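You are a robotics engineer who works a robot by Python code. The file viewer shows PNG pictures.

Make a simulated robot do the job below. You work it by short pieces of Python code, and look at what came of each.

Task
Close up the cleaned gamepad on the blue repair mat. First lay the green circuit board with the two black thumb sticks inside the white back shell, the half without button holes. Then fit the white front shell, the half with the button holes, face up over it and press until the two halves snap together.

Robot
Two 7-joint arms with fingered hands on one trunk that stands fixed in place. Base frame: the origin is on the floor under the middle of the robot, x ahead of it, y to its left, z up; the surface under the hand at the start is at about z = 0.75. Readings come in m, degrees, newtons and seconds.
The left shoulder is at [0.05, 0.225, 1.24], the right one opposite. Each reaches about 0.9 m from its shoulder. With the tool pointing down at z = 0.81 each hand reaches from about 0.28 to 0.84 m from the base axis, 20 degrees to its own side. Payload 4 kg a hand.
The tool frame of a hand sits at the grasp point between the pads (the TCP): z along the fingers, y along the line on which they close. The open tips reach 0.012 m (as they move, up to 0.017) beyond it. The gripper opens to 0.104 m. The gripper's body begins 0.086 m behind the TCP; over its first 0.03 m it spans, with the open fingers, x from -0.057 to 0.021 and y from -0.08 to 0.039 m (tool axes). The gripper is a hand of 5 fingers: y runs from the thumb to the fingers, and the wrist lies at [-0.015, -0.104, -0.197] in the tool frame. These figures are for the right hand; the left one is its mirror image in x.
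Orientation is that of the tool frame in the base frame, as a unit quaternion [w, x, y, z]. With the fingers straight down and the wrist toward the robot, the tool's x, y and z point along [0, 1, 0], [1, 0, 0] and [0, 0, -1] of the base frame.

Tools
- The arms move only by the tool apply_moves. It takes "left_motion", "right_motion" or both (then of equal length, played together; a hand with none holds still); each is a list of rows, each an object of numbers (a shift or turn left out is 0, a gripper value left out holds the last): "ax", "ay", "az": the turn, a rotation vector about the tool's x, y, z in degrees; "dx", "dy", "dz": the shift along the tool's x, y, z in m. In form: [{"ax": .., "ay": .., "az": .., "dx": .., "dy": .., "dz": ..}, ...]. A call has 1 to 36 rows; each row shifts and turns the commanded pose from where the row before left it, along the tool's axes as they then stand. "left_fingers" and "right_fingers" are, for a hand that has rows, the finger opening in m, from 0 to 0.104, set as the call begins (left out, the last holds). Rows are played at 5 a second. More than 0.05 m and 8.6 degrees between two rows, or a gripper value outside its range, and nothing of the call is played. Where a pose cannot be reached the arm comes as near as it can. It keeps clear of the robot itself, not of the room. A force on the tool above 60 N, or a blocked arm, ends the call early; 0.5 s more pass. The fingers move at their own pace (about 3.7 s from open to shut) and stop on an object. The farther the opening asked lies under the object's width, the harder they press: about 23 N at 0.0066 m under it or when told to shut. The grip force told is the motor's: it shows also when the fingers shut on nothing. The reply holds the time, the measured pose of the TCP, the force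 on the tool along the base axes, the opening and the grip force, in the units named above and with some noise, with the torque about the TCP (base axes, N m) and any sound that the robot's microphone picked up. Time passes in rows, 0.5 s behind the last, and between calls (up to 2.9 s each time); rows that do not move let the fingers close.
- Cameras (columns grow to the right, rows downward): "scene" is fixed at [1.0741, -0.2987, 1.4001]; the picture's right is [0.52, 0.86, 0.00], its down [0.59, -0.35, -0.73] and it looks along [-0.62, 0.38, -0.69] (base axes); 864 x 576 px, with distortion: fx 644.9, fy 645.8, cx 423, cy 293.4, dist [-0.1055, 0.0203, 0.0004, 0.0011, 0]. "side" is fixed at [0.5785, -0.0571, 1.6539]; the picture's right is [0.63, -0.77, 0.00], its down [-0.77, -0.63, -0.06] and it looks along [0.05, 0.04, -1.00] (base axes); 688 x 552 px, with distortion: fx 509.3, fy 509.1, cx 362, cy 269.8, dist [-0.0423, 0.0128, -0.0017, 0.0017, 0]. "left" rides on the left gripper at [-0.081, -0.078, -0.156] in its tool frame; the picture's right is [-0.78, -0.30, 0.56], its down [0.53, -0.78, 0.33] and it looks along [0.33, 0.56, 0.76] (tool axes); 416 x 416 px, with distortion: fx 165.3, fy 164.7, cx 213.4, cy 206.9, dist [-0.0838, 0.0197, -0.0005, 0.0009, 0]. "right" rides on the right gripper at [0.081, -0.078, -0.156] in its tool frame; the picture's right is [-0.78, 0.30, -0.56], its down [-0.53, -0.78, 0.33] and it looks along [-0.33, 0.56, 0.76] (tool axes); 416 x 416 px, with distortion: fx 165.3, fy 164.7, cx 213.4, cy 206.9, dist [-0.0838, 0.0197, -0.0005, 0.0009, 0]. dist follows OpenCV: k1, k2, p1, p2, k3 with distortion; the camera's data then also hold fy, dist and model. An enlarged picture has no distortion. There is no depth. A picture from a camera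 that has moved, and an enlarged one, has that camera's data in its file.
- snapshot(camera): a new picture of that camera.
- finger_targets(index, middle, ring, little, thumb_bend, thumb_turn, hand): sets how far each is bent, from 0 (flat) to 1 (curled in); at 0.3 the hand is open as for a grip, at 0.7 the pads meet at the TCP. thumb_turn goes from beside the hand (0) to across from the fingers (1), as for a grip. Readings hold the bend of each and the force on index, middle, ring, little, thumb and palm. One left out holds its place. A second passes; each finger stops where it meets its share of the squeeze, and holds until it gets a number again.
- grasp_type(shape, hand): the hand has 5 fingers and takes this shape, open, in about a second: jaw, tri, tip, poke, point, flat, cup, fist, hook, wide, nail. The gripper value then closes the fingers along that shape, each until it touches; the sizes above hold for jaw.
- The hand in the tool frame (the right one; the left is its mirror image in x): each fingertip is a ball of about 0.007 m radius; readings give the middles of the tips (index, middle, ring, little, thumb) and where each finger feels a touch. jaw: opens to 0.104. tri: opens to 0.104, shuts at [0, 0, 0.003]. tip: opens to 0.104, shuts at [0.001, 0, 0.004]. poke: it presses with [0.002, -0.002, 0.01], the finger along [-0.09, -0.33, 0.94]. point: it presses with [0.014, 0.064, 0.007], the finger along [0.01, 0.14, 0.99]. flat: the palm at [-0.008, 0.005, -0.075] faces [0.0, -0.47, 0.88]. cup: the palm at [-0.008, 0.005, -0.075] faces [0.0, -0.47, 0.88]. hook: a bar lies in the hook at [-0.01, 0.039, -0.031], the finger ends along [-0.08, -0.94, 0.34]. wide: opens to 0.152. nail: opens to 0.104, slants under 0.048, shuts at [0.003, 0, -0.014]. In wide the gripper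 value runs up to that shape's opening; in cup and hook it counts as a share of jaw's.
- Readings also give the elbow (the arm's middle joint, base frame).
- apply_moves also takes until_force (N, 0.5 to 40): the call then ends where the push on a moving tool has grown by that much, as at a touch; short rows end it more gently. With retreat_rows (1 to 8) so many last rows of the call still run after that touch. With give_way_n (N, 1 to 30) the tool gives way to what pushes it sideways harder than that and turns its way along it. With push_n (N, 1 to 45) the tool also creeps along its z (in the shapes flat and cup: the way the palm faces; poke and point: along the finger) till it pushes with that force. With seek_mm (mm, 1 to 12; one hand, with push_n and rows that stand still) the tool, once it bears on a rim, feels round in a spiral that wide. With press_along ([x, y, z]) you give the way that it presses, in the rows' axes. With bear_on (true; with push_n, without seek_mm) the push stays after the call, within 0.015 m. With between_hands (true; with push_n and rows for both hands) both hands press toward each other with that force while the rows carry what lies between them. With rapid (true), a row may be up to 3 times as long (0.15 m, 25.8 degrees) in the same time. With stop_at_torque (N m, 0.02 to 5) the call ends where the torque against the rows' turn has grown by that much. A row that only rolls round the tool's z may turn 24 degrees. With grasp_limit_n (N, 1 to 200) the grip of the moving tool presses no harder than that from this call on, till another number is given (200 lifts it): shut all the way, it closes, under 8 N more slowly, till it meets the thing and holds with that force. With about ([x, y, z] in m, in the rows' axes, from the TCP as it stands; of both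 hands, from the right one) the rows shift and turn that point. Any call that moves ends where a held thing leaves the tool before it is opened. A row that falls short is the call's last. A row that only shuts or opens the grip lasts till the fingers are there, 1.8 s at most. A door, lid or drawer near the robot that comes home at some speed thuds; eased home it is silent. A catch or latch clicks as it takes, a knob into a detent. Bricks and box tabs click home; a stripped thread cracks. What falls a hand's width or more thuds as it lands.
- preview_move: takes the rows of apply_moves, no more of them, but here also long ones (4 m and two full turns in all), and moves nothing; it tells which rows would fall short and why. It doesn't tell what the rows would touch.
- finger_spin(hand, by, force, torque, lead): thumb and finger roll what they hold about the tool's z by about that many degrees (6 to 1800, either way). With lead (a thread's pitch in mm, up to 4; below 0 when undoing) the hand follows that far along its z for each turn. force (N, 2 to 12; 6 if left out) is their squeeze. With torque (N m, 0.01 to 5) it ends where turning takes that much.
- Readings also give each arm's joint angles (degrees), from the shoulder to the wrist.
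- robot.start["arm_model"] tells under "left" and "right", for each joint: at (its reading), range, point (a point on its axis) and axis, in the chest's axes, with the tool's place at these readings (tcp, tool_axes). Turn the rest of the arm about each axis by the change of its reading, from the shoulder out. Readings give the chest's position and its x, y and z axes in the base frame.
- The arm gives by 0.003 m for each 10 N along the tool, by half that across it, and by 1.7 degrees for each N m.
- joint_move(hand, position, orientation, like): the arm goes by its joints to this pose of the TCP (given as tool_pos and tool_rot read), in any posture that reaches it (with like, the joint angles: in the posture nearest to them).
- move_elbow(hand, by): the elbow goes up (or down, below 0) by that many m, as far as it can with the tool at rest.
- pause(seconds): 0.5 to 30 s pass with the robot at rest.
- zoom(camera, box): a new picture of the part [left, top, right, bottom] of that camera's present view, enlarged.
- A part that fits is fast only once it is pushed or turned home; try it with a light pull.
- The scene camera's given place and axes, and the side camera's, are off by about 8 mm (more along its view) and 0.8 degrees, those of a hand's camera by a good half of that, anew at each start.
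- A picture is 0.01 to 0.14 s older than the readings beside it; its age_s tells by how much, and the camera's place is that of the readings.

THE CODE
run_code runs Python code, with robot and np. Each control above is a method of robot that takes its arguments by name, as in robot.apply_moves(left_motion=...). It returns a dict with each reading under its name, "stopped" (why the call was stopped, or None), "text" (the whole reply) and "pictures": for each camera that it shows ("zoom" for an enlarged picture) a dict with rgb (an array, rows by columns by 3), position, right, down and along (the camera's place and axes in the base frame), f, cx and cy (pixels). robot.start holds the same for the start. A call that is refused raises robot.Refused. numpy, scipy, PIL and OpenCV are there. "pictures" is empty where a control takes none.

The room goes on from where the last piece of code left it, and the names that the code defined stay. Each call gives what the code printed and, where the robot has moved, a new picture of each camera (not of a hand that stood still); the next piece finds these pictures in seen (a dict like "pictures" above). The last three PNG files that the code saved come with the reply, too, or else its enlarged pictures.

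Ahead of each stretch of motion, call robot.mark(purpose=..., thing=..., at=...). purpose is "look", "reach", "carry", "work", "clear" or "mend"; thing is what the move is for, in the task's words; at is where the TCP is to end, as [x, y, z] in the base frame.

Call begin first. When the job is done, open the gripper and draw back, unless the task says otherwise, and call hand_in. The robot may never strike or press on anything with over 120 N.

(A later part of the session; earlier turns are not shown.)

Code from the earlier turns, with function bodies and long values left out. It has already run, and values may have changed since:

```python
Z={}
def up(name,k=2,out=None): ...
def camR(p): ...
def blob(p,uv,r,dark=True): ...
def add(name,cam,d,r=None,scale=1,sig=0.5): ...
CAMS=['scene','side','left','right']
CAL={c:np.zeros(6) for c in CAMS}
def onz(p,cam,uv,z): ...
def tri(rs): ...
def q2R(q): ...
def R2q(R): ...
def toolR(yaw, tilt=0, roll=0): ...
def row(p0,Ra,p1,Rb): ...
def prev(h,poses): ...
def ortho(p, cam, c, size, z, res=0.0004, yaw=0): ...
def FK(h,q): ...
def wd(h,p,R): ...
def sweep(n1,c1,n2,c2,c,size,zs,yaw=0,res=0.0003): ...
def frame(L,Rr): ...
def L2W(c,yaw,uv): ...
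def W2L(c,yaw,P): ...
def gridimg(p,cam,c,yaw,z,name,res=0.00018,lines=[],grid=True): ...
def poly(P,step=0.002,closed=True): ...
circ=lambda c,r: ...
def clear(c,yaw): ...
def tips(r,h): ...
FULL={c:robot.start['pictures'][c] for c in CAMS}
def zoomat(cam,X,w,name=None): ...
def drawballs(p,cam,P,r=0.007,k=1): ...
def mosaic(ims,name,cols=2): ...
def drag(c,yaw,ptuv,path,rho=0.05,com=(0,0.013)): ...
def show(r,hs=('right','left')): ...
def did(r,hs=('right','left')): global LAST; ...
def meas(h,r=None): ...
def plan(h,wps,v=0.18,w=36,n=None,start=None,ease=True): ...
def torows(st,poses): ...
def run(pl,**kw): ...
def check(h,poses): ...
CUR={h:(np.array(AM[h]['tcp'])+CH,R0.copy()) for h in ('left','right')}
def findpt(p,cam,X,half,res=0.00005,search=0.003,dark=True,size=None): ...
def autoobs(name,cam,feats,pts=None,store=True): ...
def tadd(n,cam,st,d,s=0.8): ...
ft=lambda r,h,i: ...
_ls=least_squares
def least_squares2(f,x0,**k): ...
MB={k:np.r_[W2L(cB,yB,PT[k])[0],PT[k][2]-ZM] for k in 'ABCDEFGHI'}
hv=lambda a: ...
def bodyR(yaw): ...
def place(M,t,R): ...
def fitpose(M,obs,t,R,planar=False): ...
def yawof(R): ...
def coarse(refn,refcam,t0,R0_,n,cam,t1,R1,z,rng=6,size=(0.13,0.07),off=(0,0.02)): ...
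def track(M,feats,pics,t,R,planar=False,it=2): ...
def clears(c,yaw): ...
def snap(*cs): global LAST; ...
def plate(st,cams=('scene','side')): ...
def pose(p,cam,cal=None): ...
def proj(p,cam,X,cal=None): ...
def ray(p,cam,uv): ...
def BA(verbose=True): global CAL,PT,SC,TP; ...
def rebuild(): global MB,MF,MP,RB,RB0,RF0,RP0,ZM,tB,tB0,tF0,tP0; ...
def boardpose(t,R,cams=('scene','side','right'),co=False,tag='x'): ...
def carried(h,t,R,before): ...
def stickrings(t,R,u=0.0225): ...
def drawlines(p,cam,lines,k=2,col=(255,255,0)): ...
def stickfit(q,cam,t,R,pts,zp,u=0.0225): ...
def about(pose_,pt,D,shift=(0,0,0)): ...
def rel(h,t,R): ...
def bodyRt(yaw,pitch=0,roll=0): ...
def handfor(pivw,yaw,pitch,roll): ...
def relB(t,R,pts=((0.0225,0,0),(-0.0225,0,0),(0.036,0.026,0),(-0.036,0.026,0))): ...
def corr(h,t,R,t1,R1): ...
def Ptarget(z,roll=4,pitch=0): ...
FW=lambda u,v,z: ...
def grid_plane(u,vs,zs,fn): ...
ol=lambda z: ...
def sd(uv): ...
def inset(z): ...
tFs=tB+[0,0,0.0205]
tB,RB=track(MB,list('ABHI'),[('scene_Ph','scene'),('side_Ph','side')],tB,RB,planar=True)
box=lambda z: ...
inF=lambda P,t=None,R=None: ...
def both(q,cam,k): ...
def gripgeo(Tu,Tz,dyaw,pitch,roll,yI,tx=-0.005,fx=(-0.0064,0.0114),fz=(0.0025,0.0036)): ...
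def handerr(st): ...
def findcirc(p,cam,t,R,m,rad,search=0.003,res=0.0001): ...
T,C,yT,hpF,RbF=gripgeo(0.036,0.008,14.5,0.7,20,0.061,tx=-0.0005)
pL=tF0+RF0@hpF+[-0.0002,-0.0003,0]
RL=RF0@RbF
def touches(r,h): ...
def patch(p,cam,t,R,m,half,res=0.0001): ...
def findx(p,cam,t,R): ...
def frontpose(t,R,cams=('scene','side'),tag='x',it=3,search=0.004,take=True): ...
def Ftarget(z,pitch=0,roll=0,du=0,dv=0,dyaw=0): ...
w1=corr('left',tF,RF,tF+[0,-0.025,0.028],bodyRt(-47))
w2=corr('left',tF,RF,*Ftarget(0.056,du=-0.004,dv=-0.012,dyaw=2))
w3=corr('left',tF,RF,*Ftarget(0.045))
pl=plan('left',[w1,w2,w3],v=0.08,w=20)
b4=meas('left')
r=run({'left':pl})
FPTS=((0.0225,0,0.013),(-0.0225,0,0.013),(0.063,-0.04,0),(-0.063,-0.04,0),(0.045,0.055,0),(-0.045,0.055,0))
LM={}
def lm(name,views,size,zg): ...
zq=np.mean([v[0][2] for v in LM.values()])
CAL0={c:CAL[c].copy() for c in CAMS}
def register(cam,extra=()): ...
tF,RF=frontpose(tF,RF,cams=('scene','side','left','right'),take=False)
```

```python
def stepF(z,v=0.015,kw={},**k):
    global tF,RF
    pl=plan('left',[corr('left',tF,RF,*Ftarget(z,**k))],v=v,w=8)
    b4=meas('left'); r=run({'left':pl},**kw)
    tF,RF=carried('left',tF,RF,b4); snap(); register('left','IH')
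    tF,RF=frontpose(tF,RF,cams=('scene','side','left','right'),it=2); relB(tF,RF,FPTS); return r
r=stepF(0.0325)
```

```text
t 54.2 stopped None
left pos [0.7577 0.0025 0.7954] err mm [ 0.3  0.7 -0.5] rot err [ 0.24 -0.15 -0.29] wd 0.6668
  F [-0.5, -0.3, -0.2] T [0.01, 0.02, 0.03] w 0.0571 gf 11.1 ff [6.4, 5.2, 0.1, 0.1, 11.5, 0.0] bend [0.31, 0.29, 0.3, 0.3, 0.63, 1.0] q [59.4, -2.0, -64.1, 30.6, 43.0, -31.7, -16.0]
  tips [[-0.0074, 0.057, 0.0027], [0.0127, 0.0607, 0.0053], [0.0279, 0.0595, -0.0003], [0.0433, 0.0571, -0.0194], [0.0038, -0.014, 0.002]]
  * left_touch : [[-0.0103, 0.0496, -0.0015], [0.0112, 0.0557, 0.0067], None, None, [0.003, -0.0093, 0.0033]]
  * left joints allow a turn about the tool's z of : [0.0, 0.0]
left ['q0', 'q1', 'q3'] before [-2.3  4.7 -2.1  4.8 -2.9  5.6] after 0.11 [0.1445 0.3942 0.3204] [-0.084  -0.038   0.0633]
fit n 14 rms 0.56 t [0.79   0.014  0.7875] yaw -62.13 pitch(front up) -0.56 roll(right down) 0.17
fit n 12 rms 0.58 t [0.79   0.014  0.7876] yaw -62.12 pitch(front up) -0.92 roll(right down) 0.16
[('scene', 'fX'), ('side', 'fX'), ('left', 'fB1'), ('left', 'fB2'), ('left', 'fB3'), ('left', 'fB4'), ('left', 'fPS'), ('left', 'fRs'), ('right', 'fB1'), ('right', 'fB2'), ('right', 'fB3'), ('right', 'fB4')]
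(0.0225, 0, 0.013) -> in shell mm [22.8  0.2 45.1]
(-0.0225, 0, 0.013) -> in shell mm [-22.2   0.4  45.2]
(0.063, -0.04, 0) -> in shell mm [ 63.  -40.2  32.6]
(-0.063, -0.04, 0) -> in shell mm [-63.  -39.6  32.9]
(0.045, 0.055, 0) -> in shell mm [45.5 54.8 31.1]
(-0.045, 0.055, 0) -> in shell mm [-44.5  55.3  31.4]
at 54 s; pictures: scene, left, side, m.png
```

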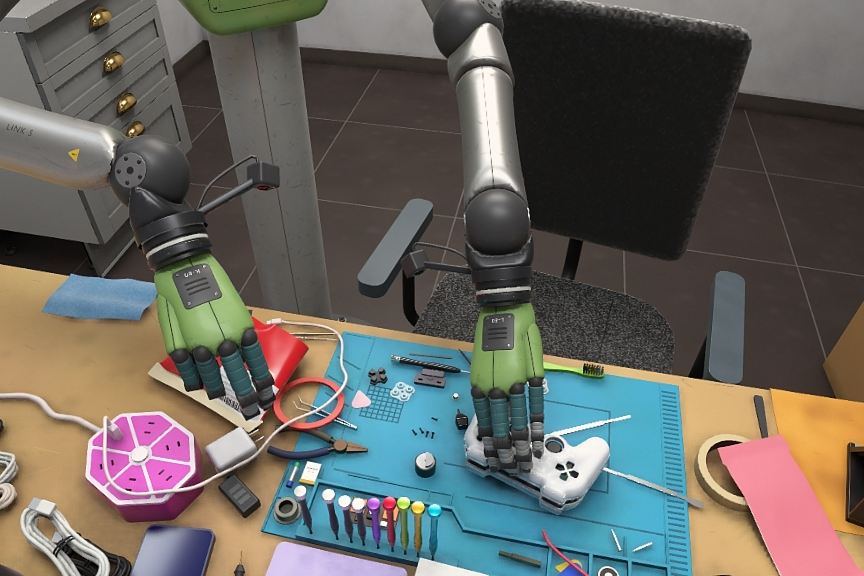

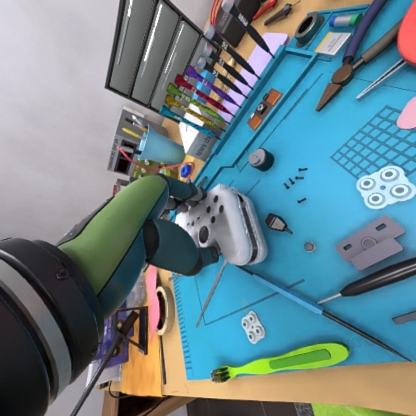

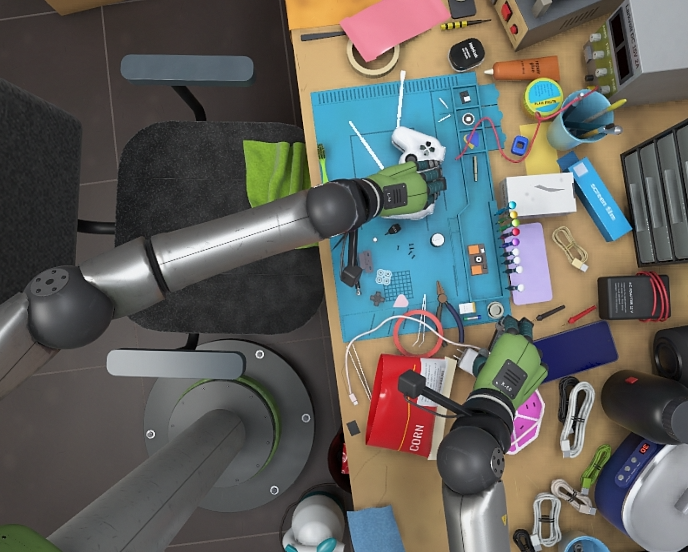

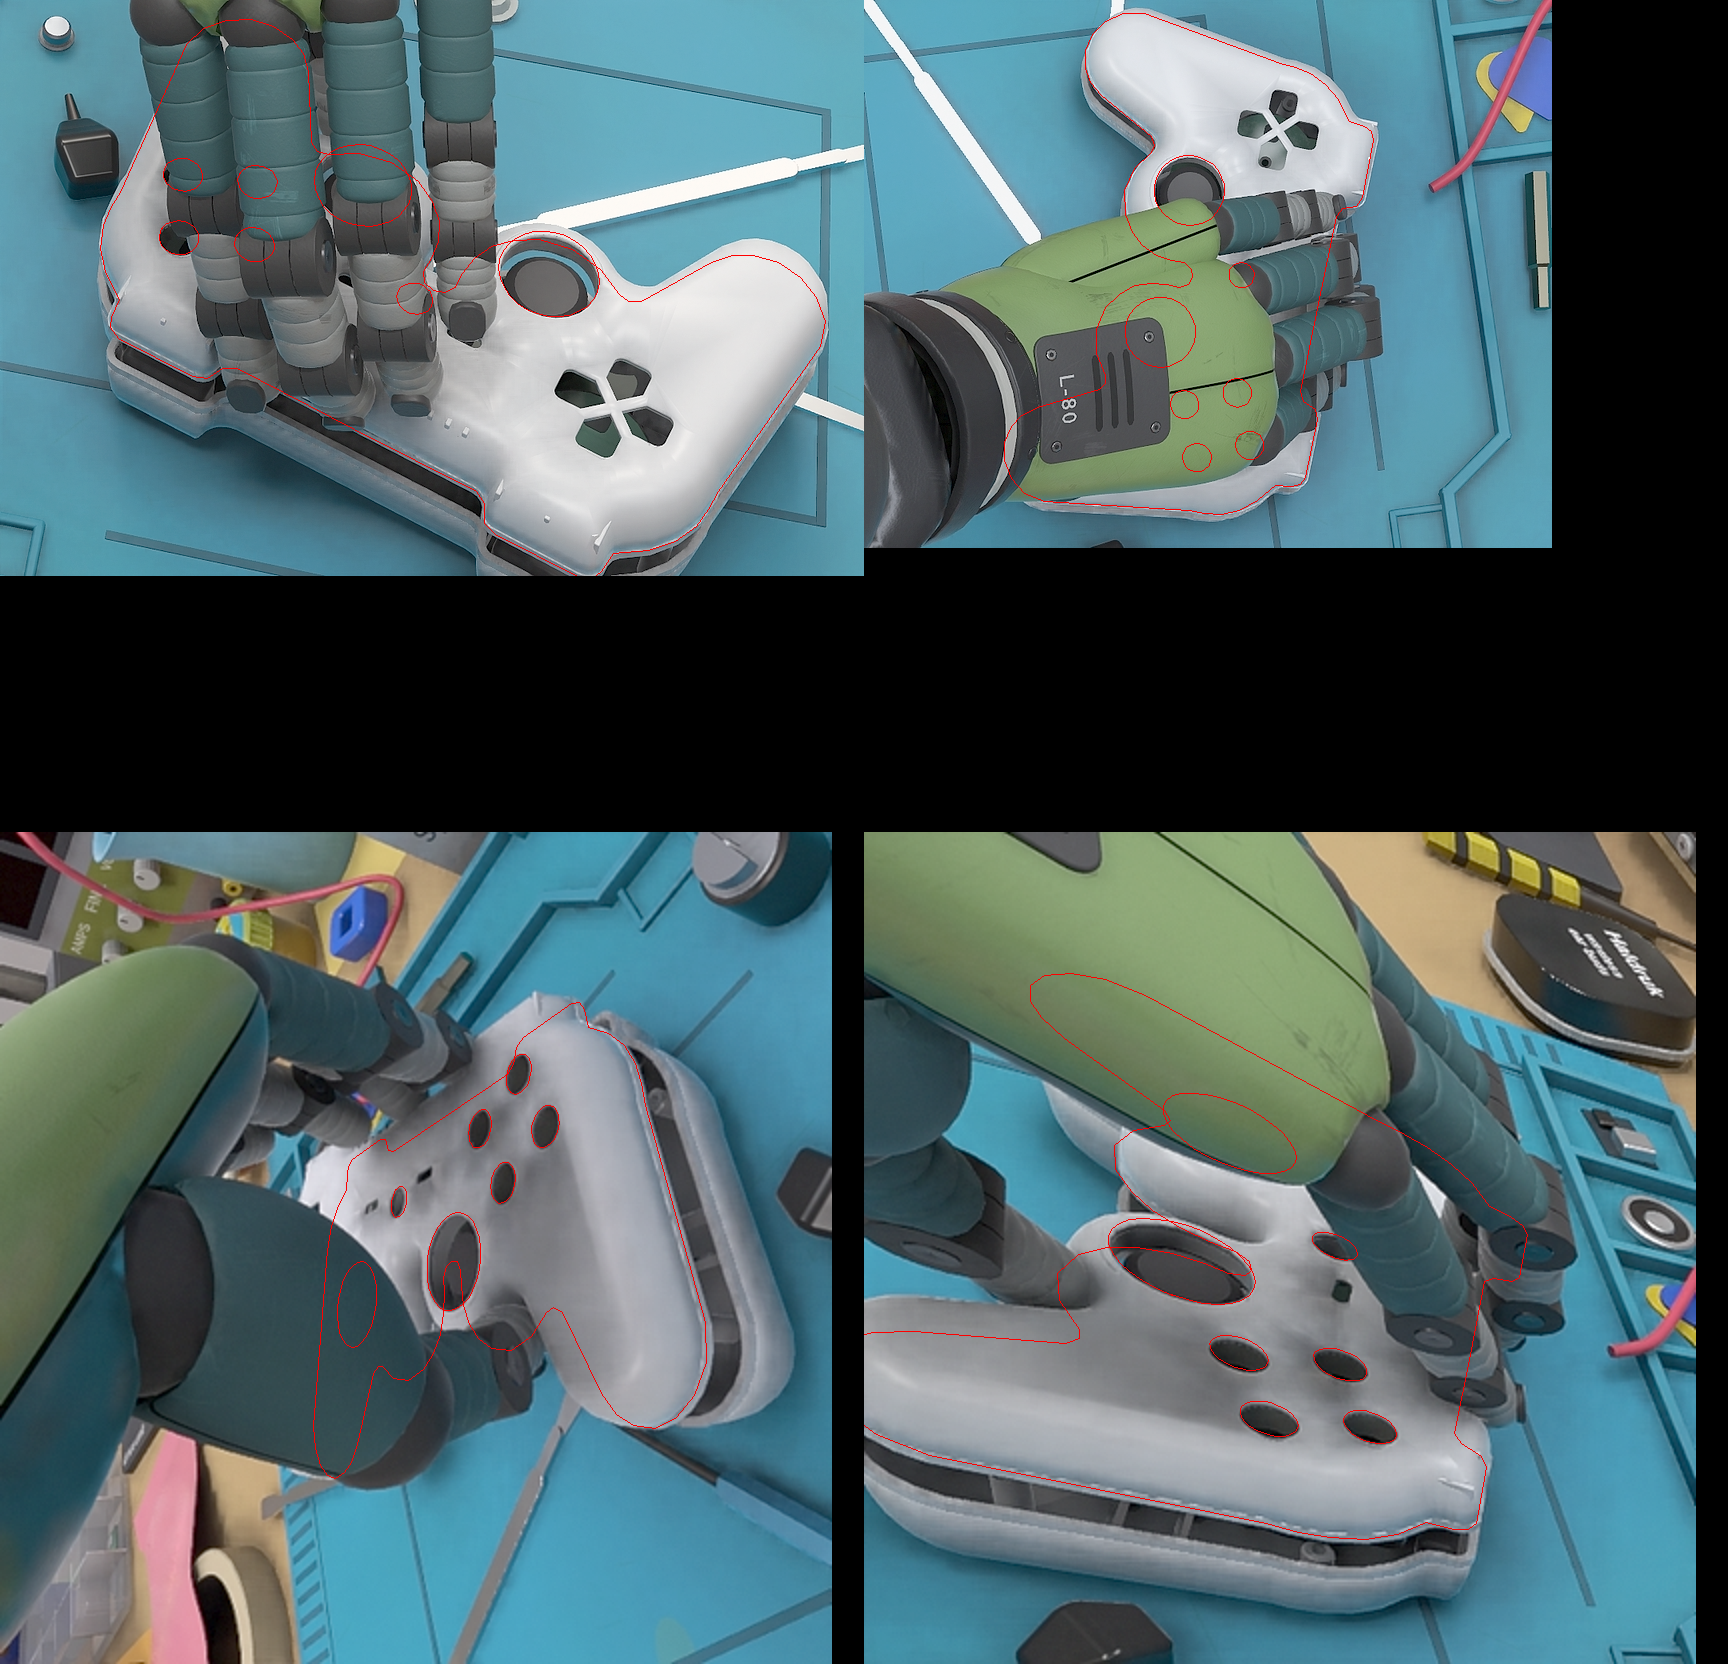

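```python
r=stepF(0.0225,v=0.01,pitch=-0.3)
```

```text
t 55.9 stopped None
left pos [0.7581 0.001  0.7874] err mm [ 0.5 -0.9  1.1] rot err [ 0.31 -0.11 -0.1 ] wd 0.6701
  F [0.4, 0.3, 0.2] T [0.01, -0.02, -0.03] w 0.057 gf 12.0 ff [6.7, 5.3, 0.0, 0.0, 12.0, 0.0] bend [0.31, 0.29, 0.3, 0.3, 0.63, 1.0] q [62.3, -1.8, -78.3, 28.1, 53.5, -26.8, -11.6]
  tips [[-0.0088, 0.0576, 0.0035], [0.0127, 0.0607, 0.0053], [0.0279, 0.0595, -0.0003], [0.0433, 0.0571, -0.0194], [0.0038, -0.014, 0.002]]
  * left_touch : [[-0.0103, 0.0496, -0.0013], [0.0123, 0.0561, 0.0064], None, None, [0.0033, -0.0097, 0.0033]]
  * left joints allow a turn about the tool's z of : [0.0, 0.0]
left ['q0', 'q1', 'q3'] before [-24.4  10.5 -22.8  11.  -26.5  12.6] after 0.15 [-1.3611  0.9337  0.8093] [-0.1414 -0.3203  0.1036]
fit n 12 rms 0.82 t [0.7904 0.0136 0.7779] yaw -61.84 pitch(front up) 1.52 roll(right down) 0.10
fit n 12 rms 0.74 t [0.7903 0.0138 0.7783] yaw -61.82 pitch(front up) 0.63 roll(right down) 0.09
[('scene', 'fLs'), ('scene', 'fX'), ('side', 'fX'), ('left', 'fB1'), ('left', 'fB2'), ('left', 'fB3'), ('left', 'fB4'), ('left', 'fPS'), ('right', 'fB1'), ('right', 'fB2'), ('right', 'fB3'), ('right', 'fB4')]
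(0.0225, 0, 0.013) -> in shell mm [22.6  0.3 35.7]
(-0.0225, 0, 0.013) -> in shell mm [-22.4   0.3  35.8]
(0.063, -0.04, 0) -> in shell mm [ 63.  -39.6  22.2]
(-0.063, -0.04, 0) -> in shell mm [-63.  -39.6  22.4]
(0.045, 0.055, 0) -> in shell mm [45.  55.4 23.3]
(-0.045, 0.055, 0) -> in shell mm [-45.   55.4  23.5]
at 56 s; pictures: scene, left, side, m.png
```

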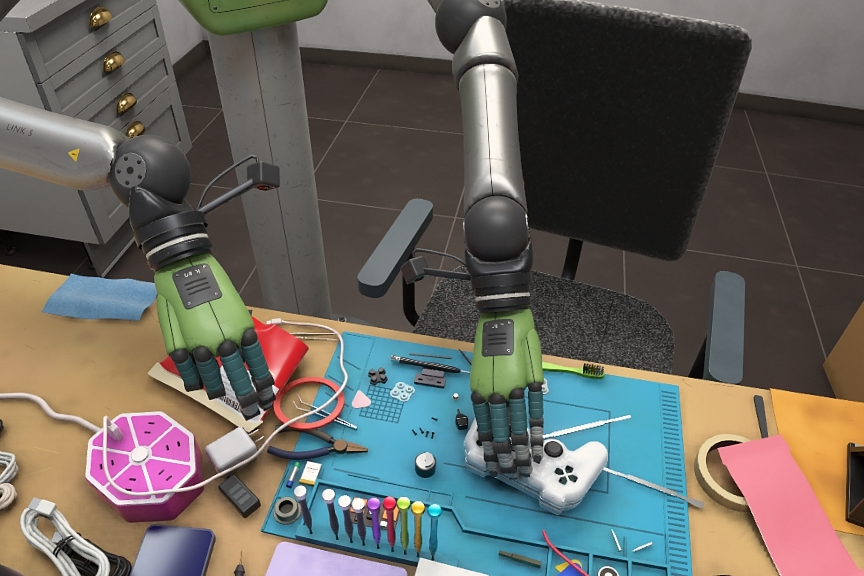

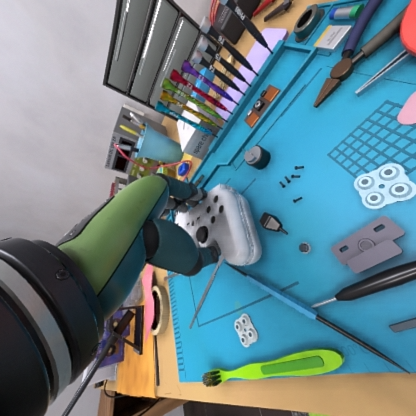

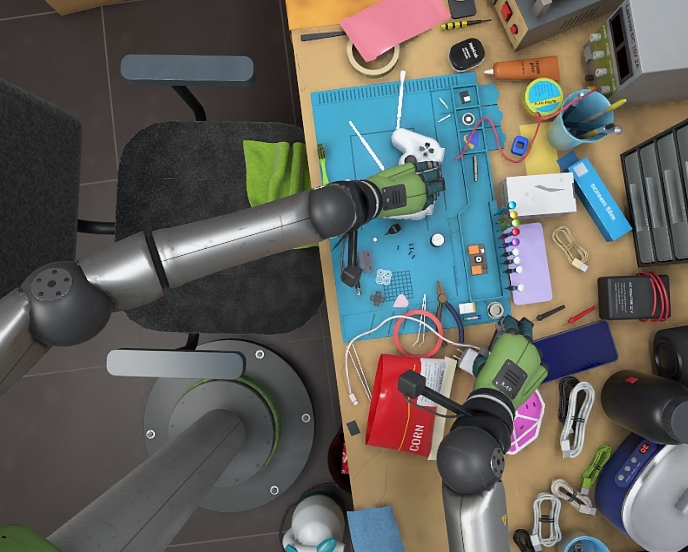

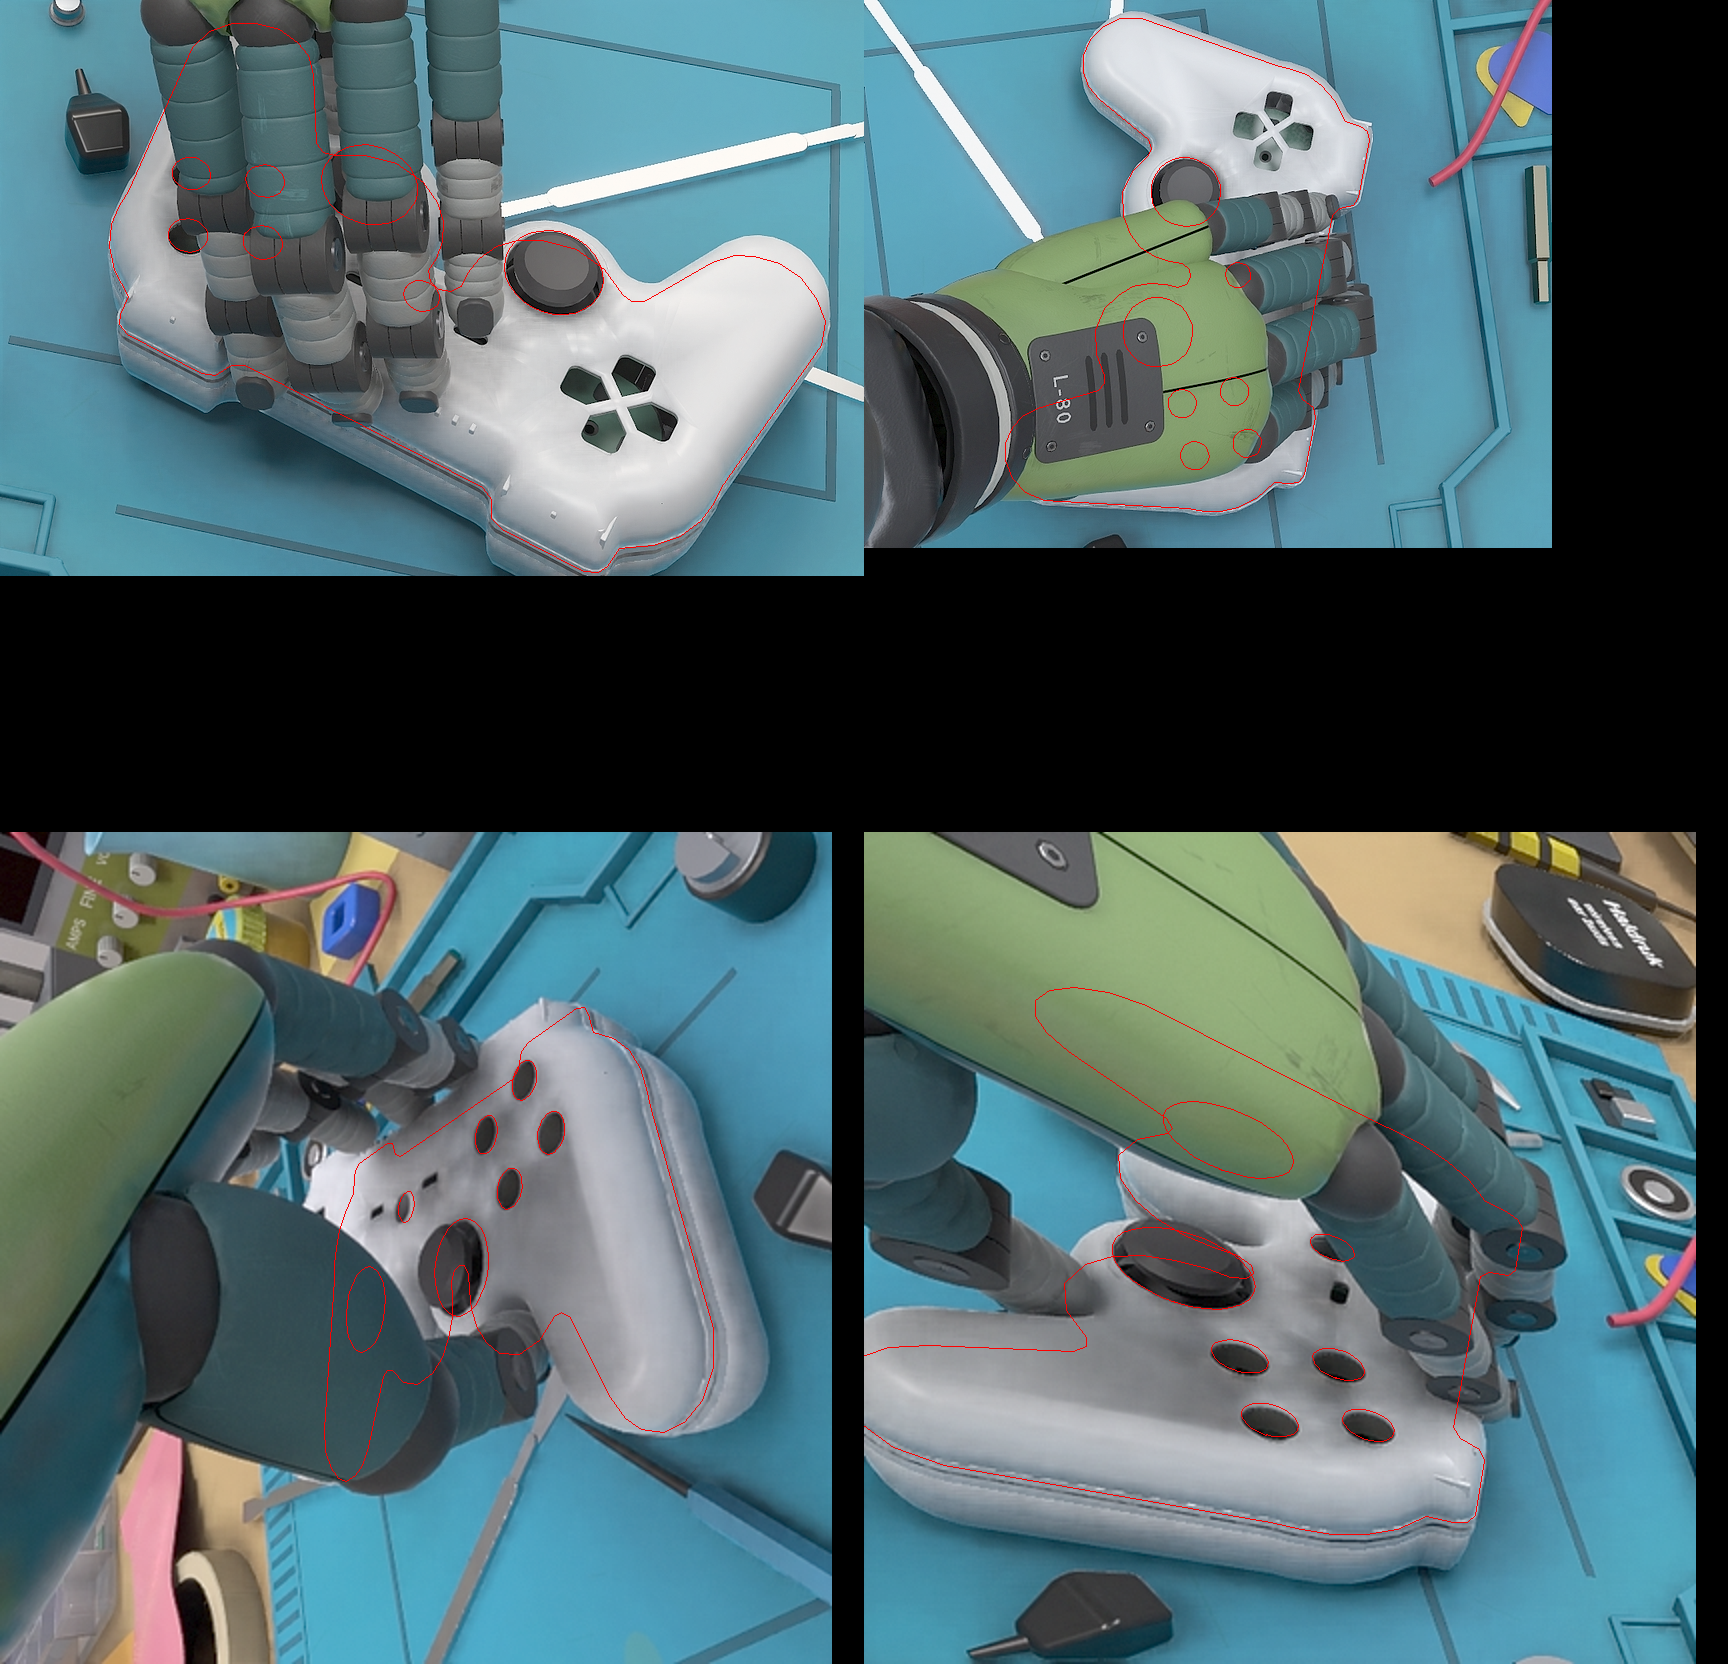

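```python
p0,Ra=CUR['left']
r=run({'left':[(p0-[0,0,z],Ra) for z in (0.001,0.002,0.003,0.0035,0.0035,0.0035)]})
snap(); register('left')
tF,RF=frontpose(tF-[0,0,0.001],RF,cams=('scene','side','left','right'),it=2); relB(tF,RF,FPTS)
print([l for l in r['text'].split('\n') if 'sound' in l or 'click' in l or 'hear' in l])
```

```text
t 57.2 stopped None
left pos [0.7574 0.0026 0.7858] err mm [-0.2  0.7  3. ] rot err [ 0.23 -0.28  0.03] wd 0.6693
  F [-1.2, 1.2, 1.8] T [-0.03, -0.01, 0.0] w 0.057 gf 12.5 ff [6.5, 5.5, 0.1, 0.0, 13.0, 0.0] bend [0.31, 0.29, 0.3, 0.3, 0.63, 1.0] q [62.2, -2.2, -78.0, 27.3, 53.9, -26.4, -12.3]
  tips [[-0.0088, 0.0576, 0.0035], [0.0127, 0.0607, 0.0053], [0.0279, 0.0595, -0.0003], [0.0433, 0.0571, -0.0194], [0.0038, -0.014, 0.002]]
  * left_mean force : [-1.21, 0.34, 2.55]
  * left_touch : [[-0.0096, 0.0503, -0.0022], [0.0125, 0.0568, 0.0076], None, None, [0.0037, -0.0089, 0.003]]
  * right_mean force : [-0.08, -0.02, -0.26]
  * left joints allow a turn about the tool's z of : [0.0, 0.0]
left ['q0', 'q1', 'q3'] before [-11.8   4.6 -10.7   5.2 -13.2   6.5] after 0.12 [-0.1907  0.3465  0.8386] [-0.0499 -0.1531  0.0786]
fit n 12 rms 0.84 t [0.7908 0.014  0.7775] yaw -62.00 pitch(front up) -0.06 roll(right down) 0.23
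fit n 12 rms 0.8 t [0.7908 0.014  0.7776] yaw -62.01 pitch(front up) -0.11 roll(right down) 0.27
[('scene', 'fLs'), ('scene', 'fX'), ('side', 'fX'), ('left', 'fB1'), ('left', 'fB2'), ('left', 'fB3'), ('left', 'fB4'), ('left', 'fPS'), ('right', 'fB1'), ('right', 'fB2'), ('right', 'fB3'), ('right', 'fB4')]
(0.0225, 0, 0.013) -> in shell mm [22.1  0.4 35. ]
(-0.0225, 0, 0.013) -> in shell mm [-22.9   0.6  35.2]
(0.063, -0.04, 0) -> in shell mm [ 62.4 -39.7  21.9]
(-0.063, -0.04, 0) -> in shell mm [-63.6 -39.3  22.5]
(0.045, 0.055, 0) -> in shell mm [44.7 55.3 21.8]
(-0.045, 0.055, 0) -> in shell mm [-45.3  55.6  22.2]
[]
at 57 s; pictures: scene, side, m.png
```

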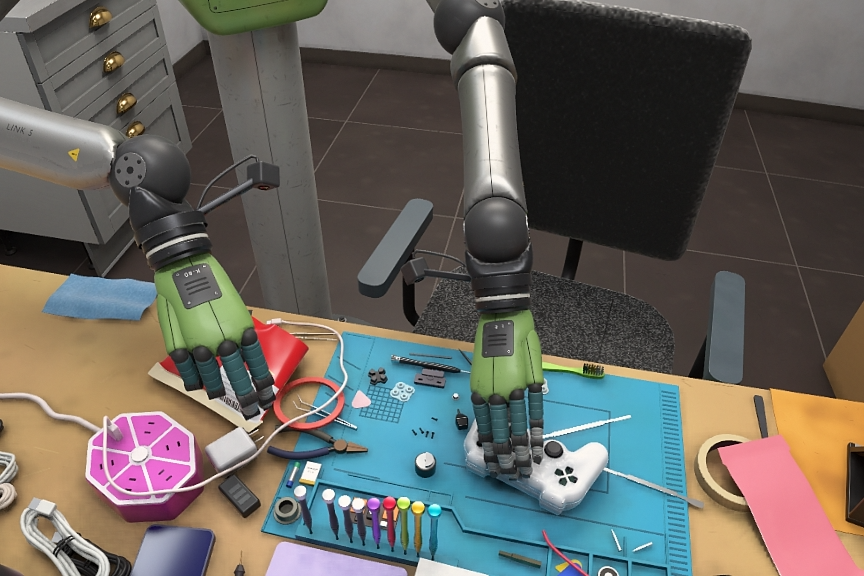

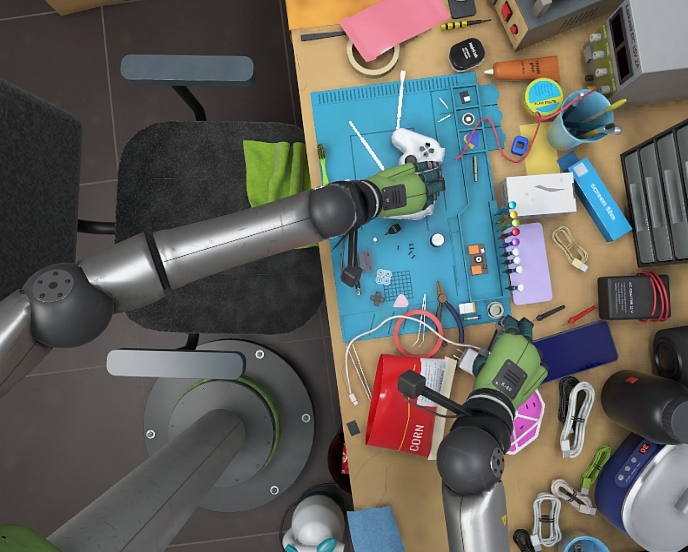

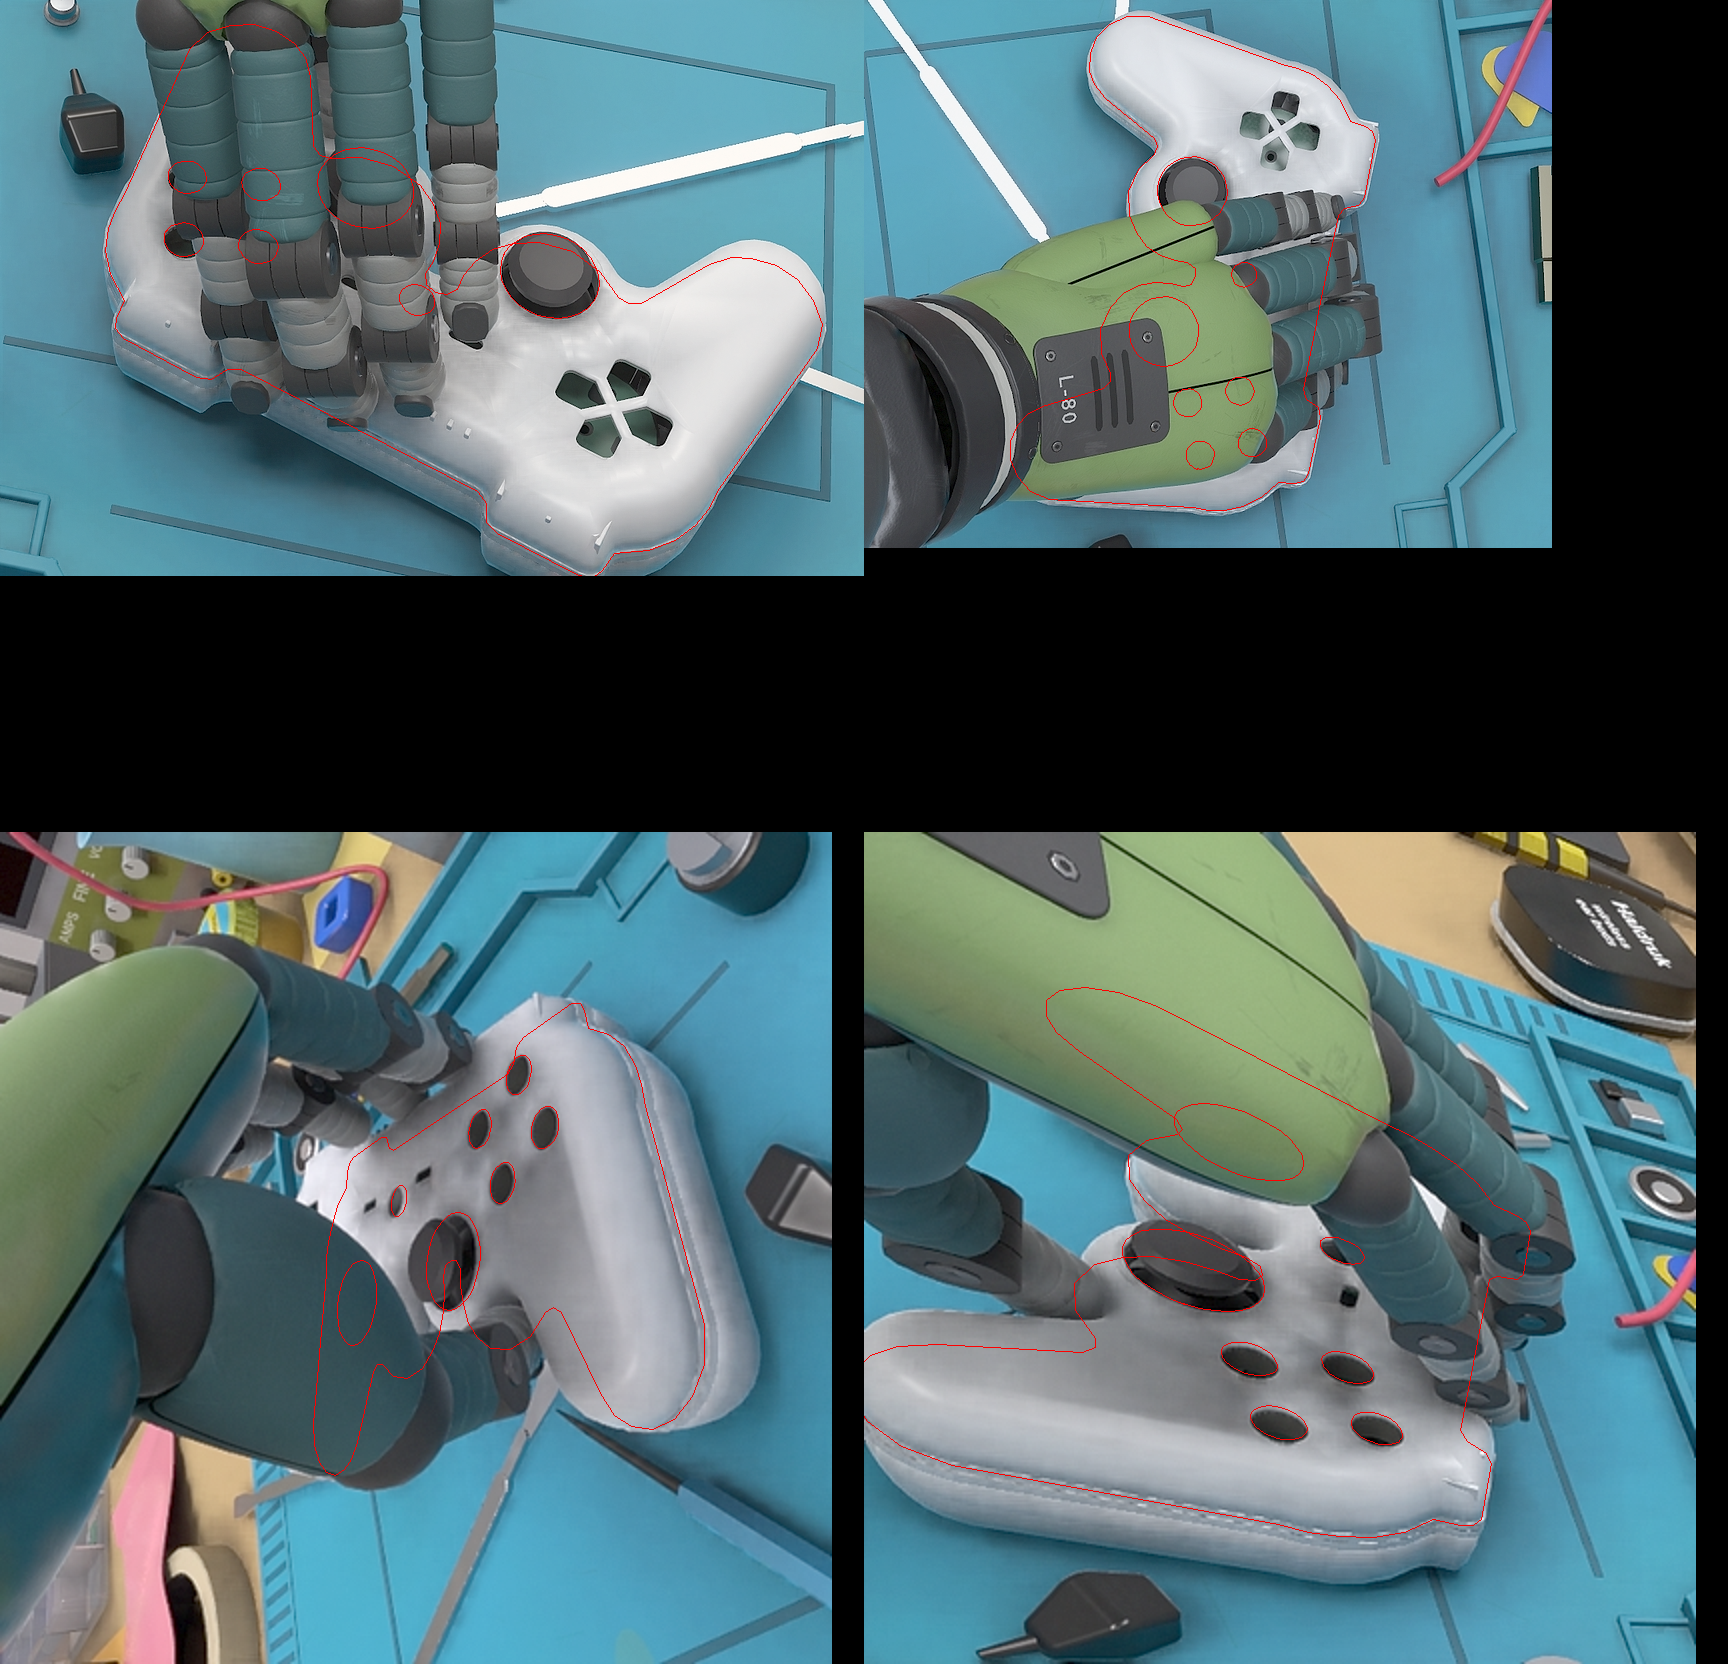

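```python
p0,Ra=CUR['left']
robot.mark(purpose='work',thing='white front shell',at=[float(x) for x in p0])
r=run({'left':[(p0-[0,0,z],Ra) for z in np.arange(1,8)*0.001]},until_force=12)
print(r['text'][:200])
snap(); register('left')
tF,RF=frontpose(tF,RF,cams=('scene','side','right'),it=2); relB(tF,RF,FPTS)
```

```text
t 59.3 stopped stopped in row 7 (left hand): the force on the tool changed by as much as was asked; the commanded pose now lies on the row's line, as far along as the tool got
left pos [0.7603 0.0011 0.7854] err mm [ 2.7 -0.8  9.6] rot err [ 0.19 -0.54 -0.48] wd 0.672
  F [0.0, 0.6, 4.7] T [0.07, 0.09, -0.04] w 0.0571 gf 10.7 ff [6.4, 4.6, 0.0, 0.1, 10.9, 0.0] bend [0.32, 0.3, 0.3, 0.3, 0.62, 1.0] q [62.2, -2.6, -77.5, 26.3, 54.6, -25.9, -13.9]
  tips [[-0.0085, 0.0553, 0.0046], [0.0116, 0.0578, 0.0042], [0.0279, 0.0595, -0.0003], [0.0433, 0.0571, -0.0194], [0.0014, -0.0168, 0.0023]]
  * left_touch : [[-0.0101, 0.0478, -0.0006], [0.0121, 0.0543, 0.0069], None, None, [0.002, -0.0105, 0.0046]]
  * left joints allow a turn about the tool's z of : [0.0, 0.0]
  * heard : snap
  * stopped in row 7 (left hand) : the force on the tool changed by as much as was asked; the commanded pose now lies on the row's line, as far along as the tool got
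time_s: 59.3
left_tool_pos: [0.7603, 0.0011, 0.7854]
left_tool_rot: [-0.025, 0.909, 0.377, 0.175]
left_force: [0.0, 0.6, 4.7]
left_ft_torque: [0.07, 0.09, -0.04]
left_gripper_width: 0.0571
left_grippe
left ['q0', 'q1', 'q3'] before [-11.7   1.7 -10.8   2.6 -13.4   3.3] after 0.09 [-0.235   0.0953  0.7321] [-0.0761 -0.1533 -0.0214]
fit n 7 rms 0.22 t [0.7905 0.0142 0.7768] yaw -61.70 pitch(front up) -0.79 roll(right down) -0.05
fit n 7 rms 0.22 t [0.7905 0.0143 0.7768] yaw -61.71 pitch(front up) -0.94 roll(right down) -0.06
[('scene', 'fLs'), ('scene', 'fX'), ('side', 'fX'), ('right', 'fB1'), ('right', 'fB2'), ('right', 'fB3'), ('right', 'fB4')]
(0.0225, 0, 0.013) -> in shell mm [22.1  0.4 34.3]
(-0.0225, 0, 0.013) -> in shell mm [-22.9   0.3  34.3]
(0.063, -0.04, 0) -> in shell mm [ 62.7 -39.8  22. ]
(-0.063, -0.04, 0) -> in shell mm [-63.3 -40.   21.9]
(0.045, 0.055, 0) -> in shell mm [44.5 55.2 20.4]
(-0.045, 0.055, 0) -> in shell mm [-45.5  55.   20.3]
at 59 s; pictures: scene, side, m.png
```

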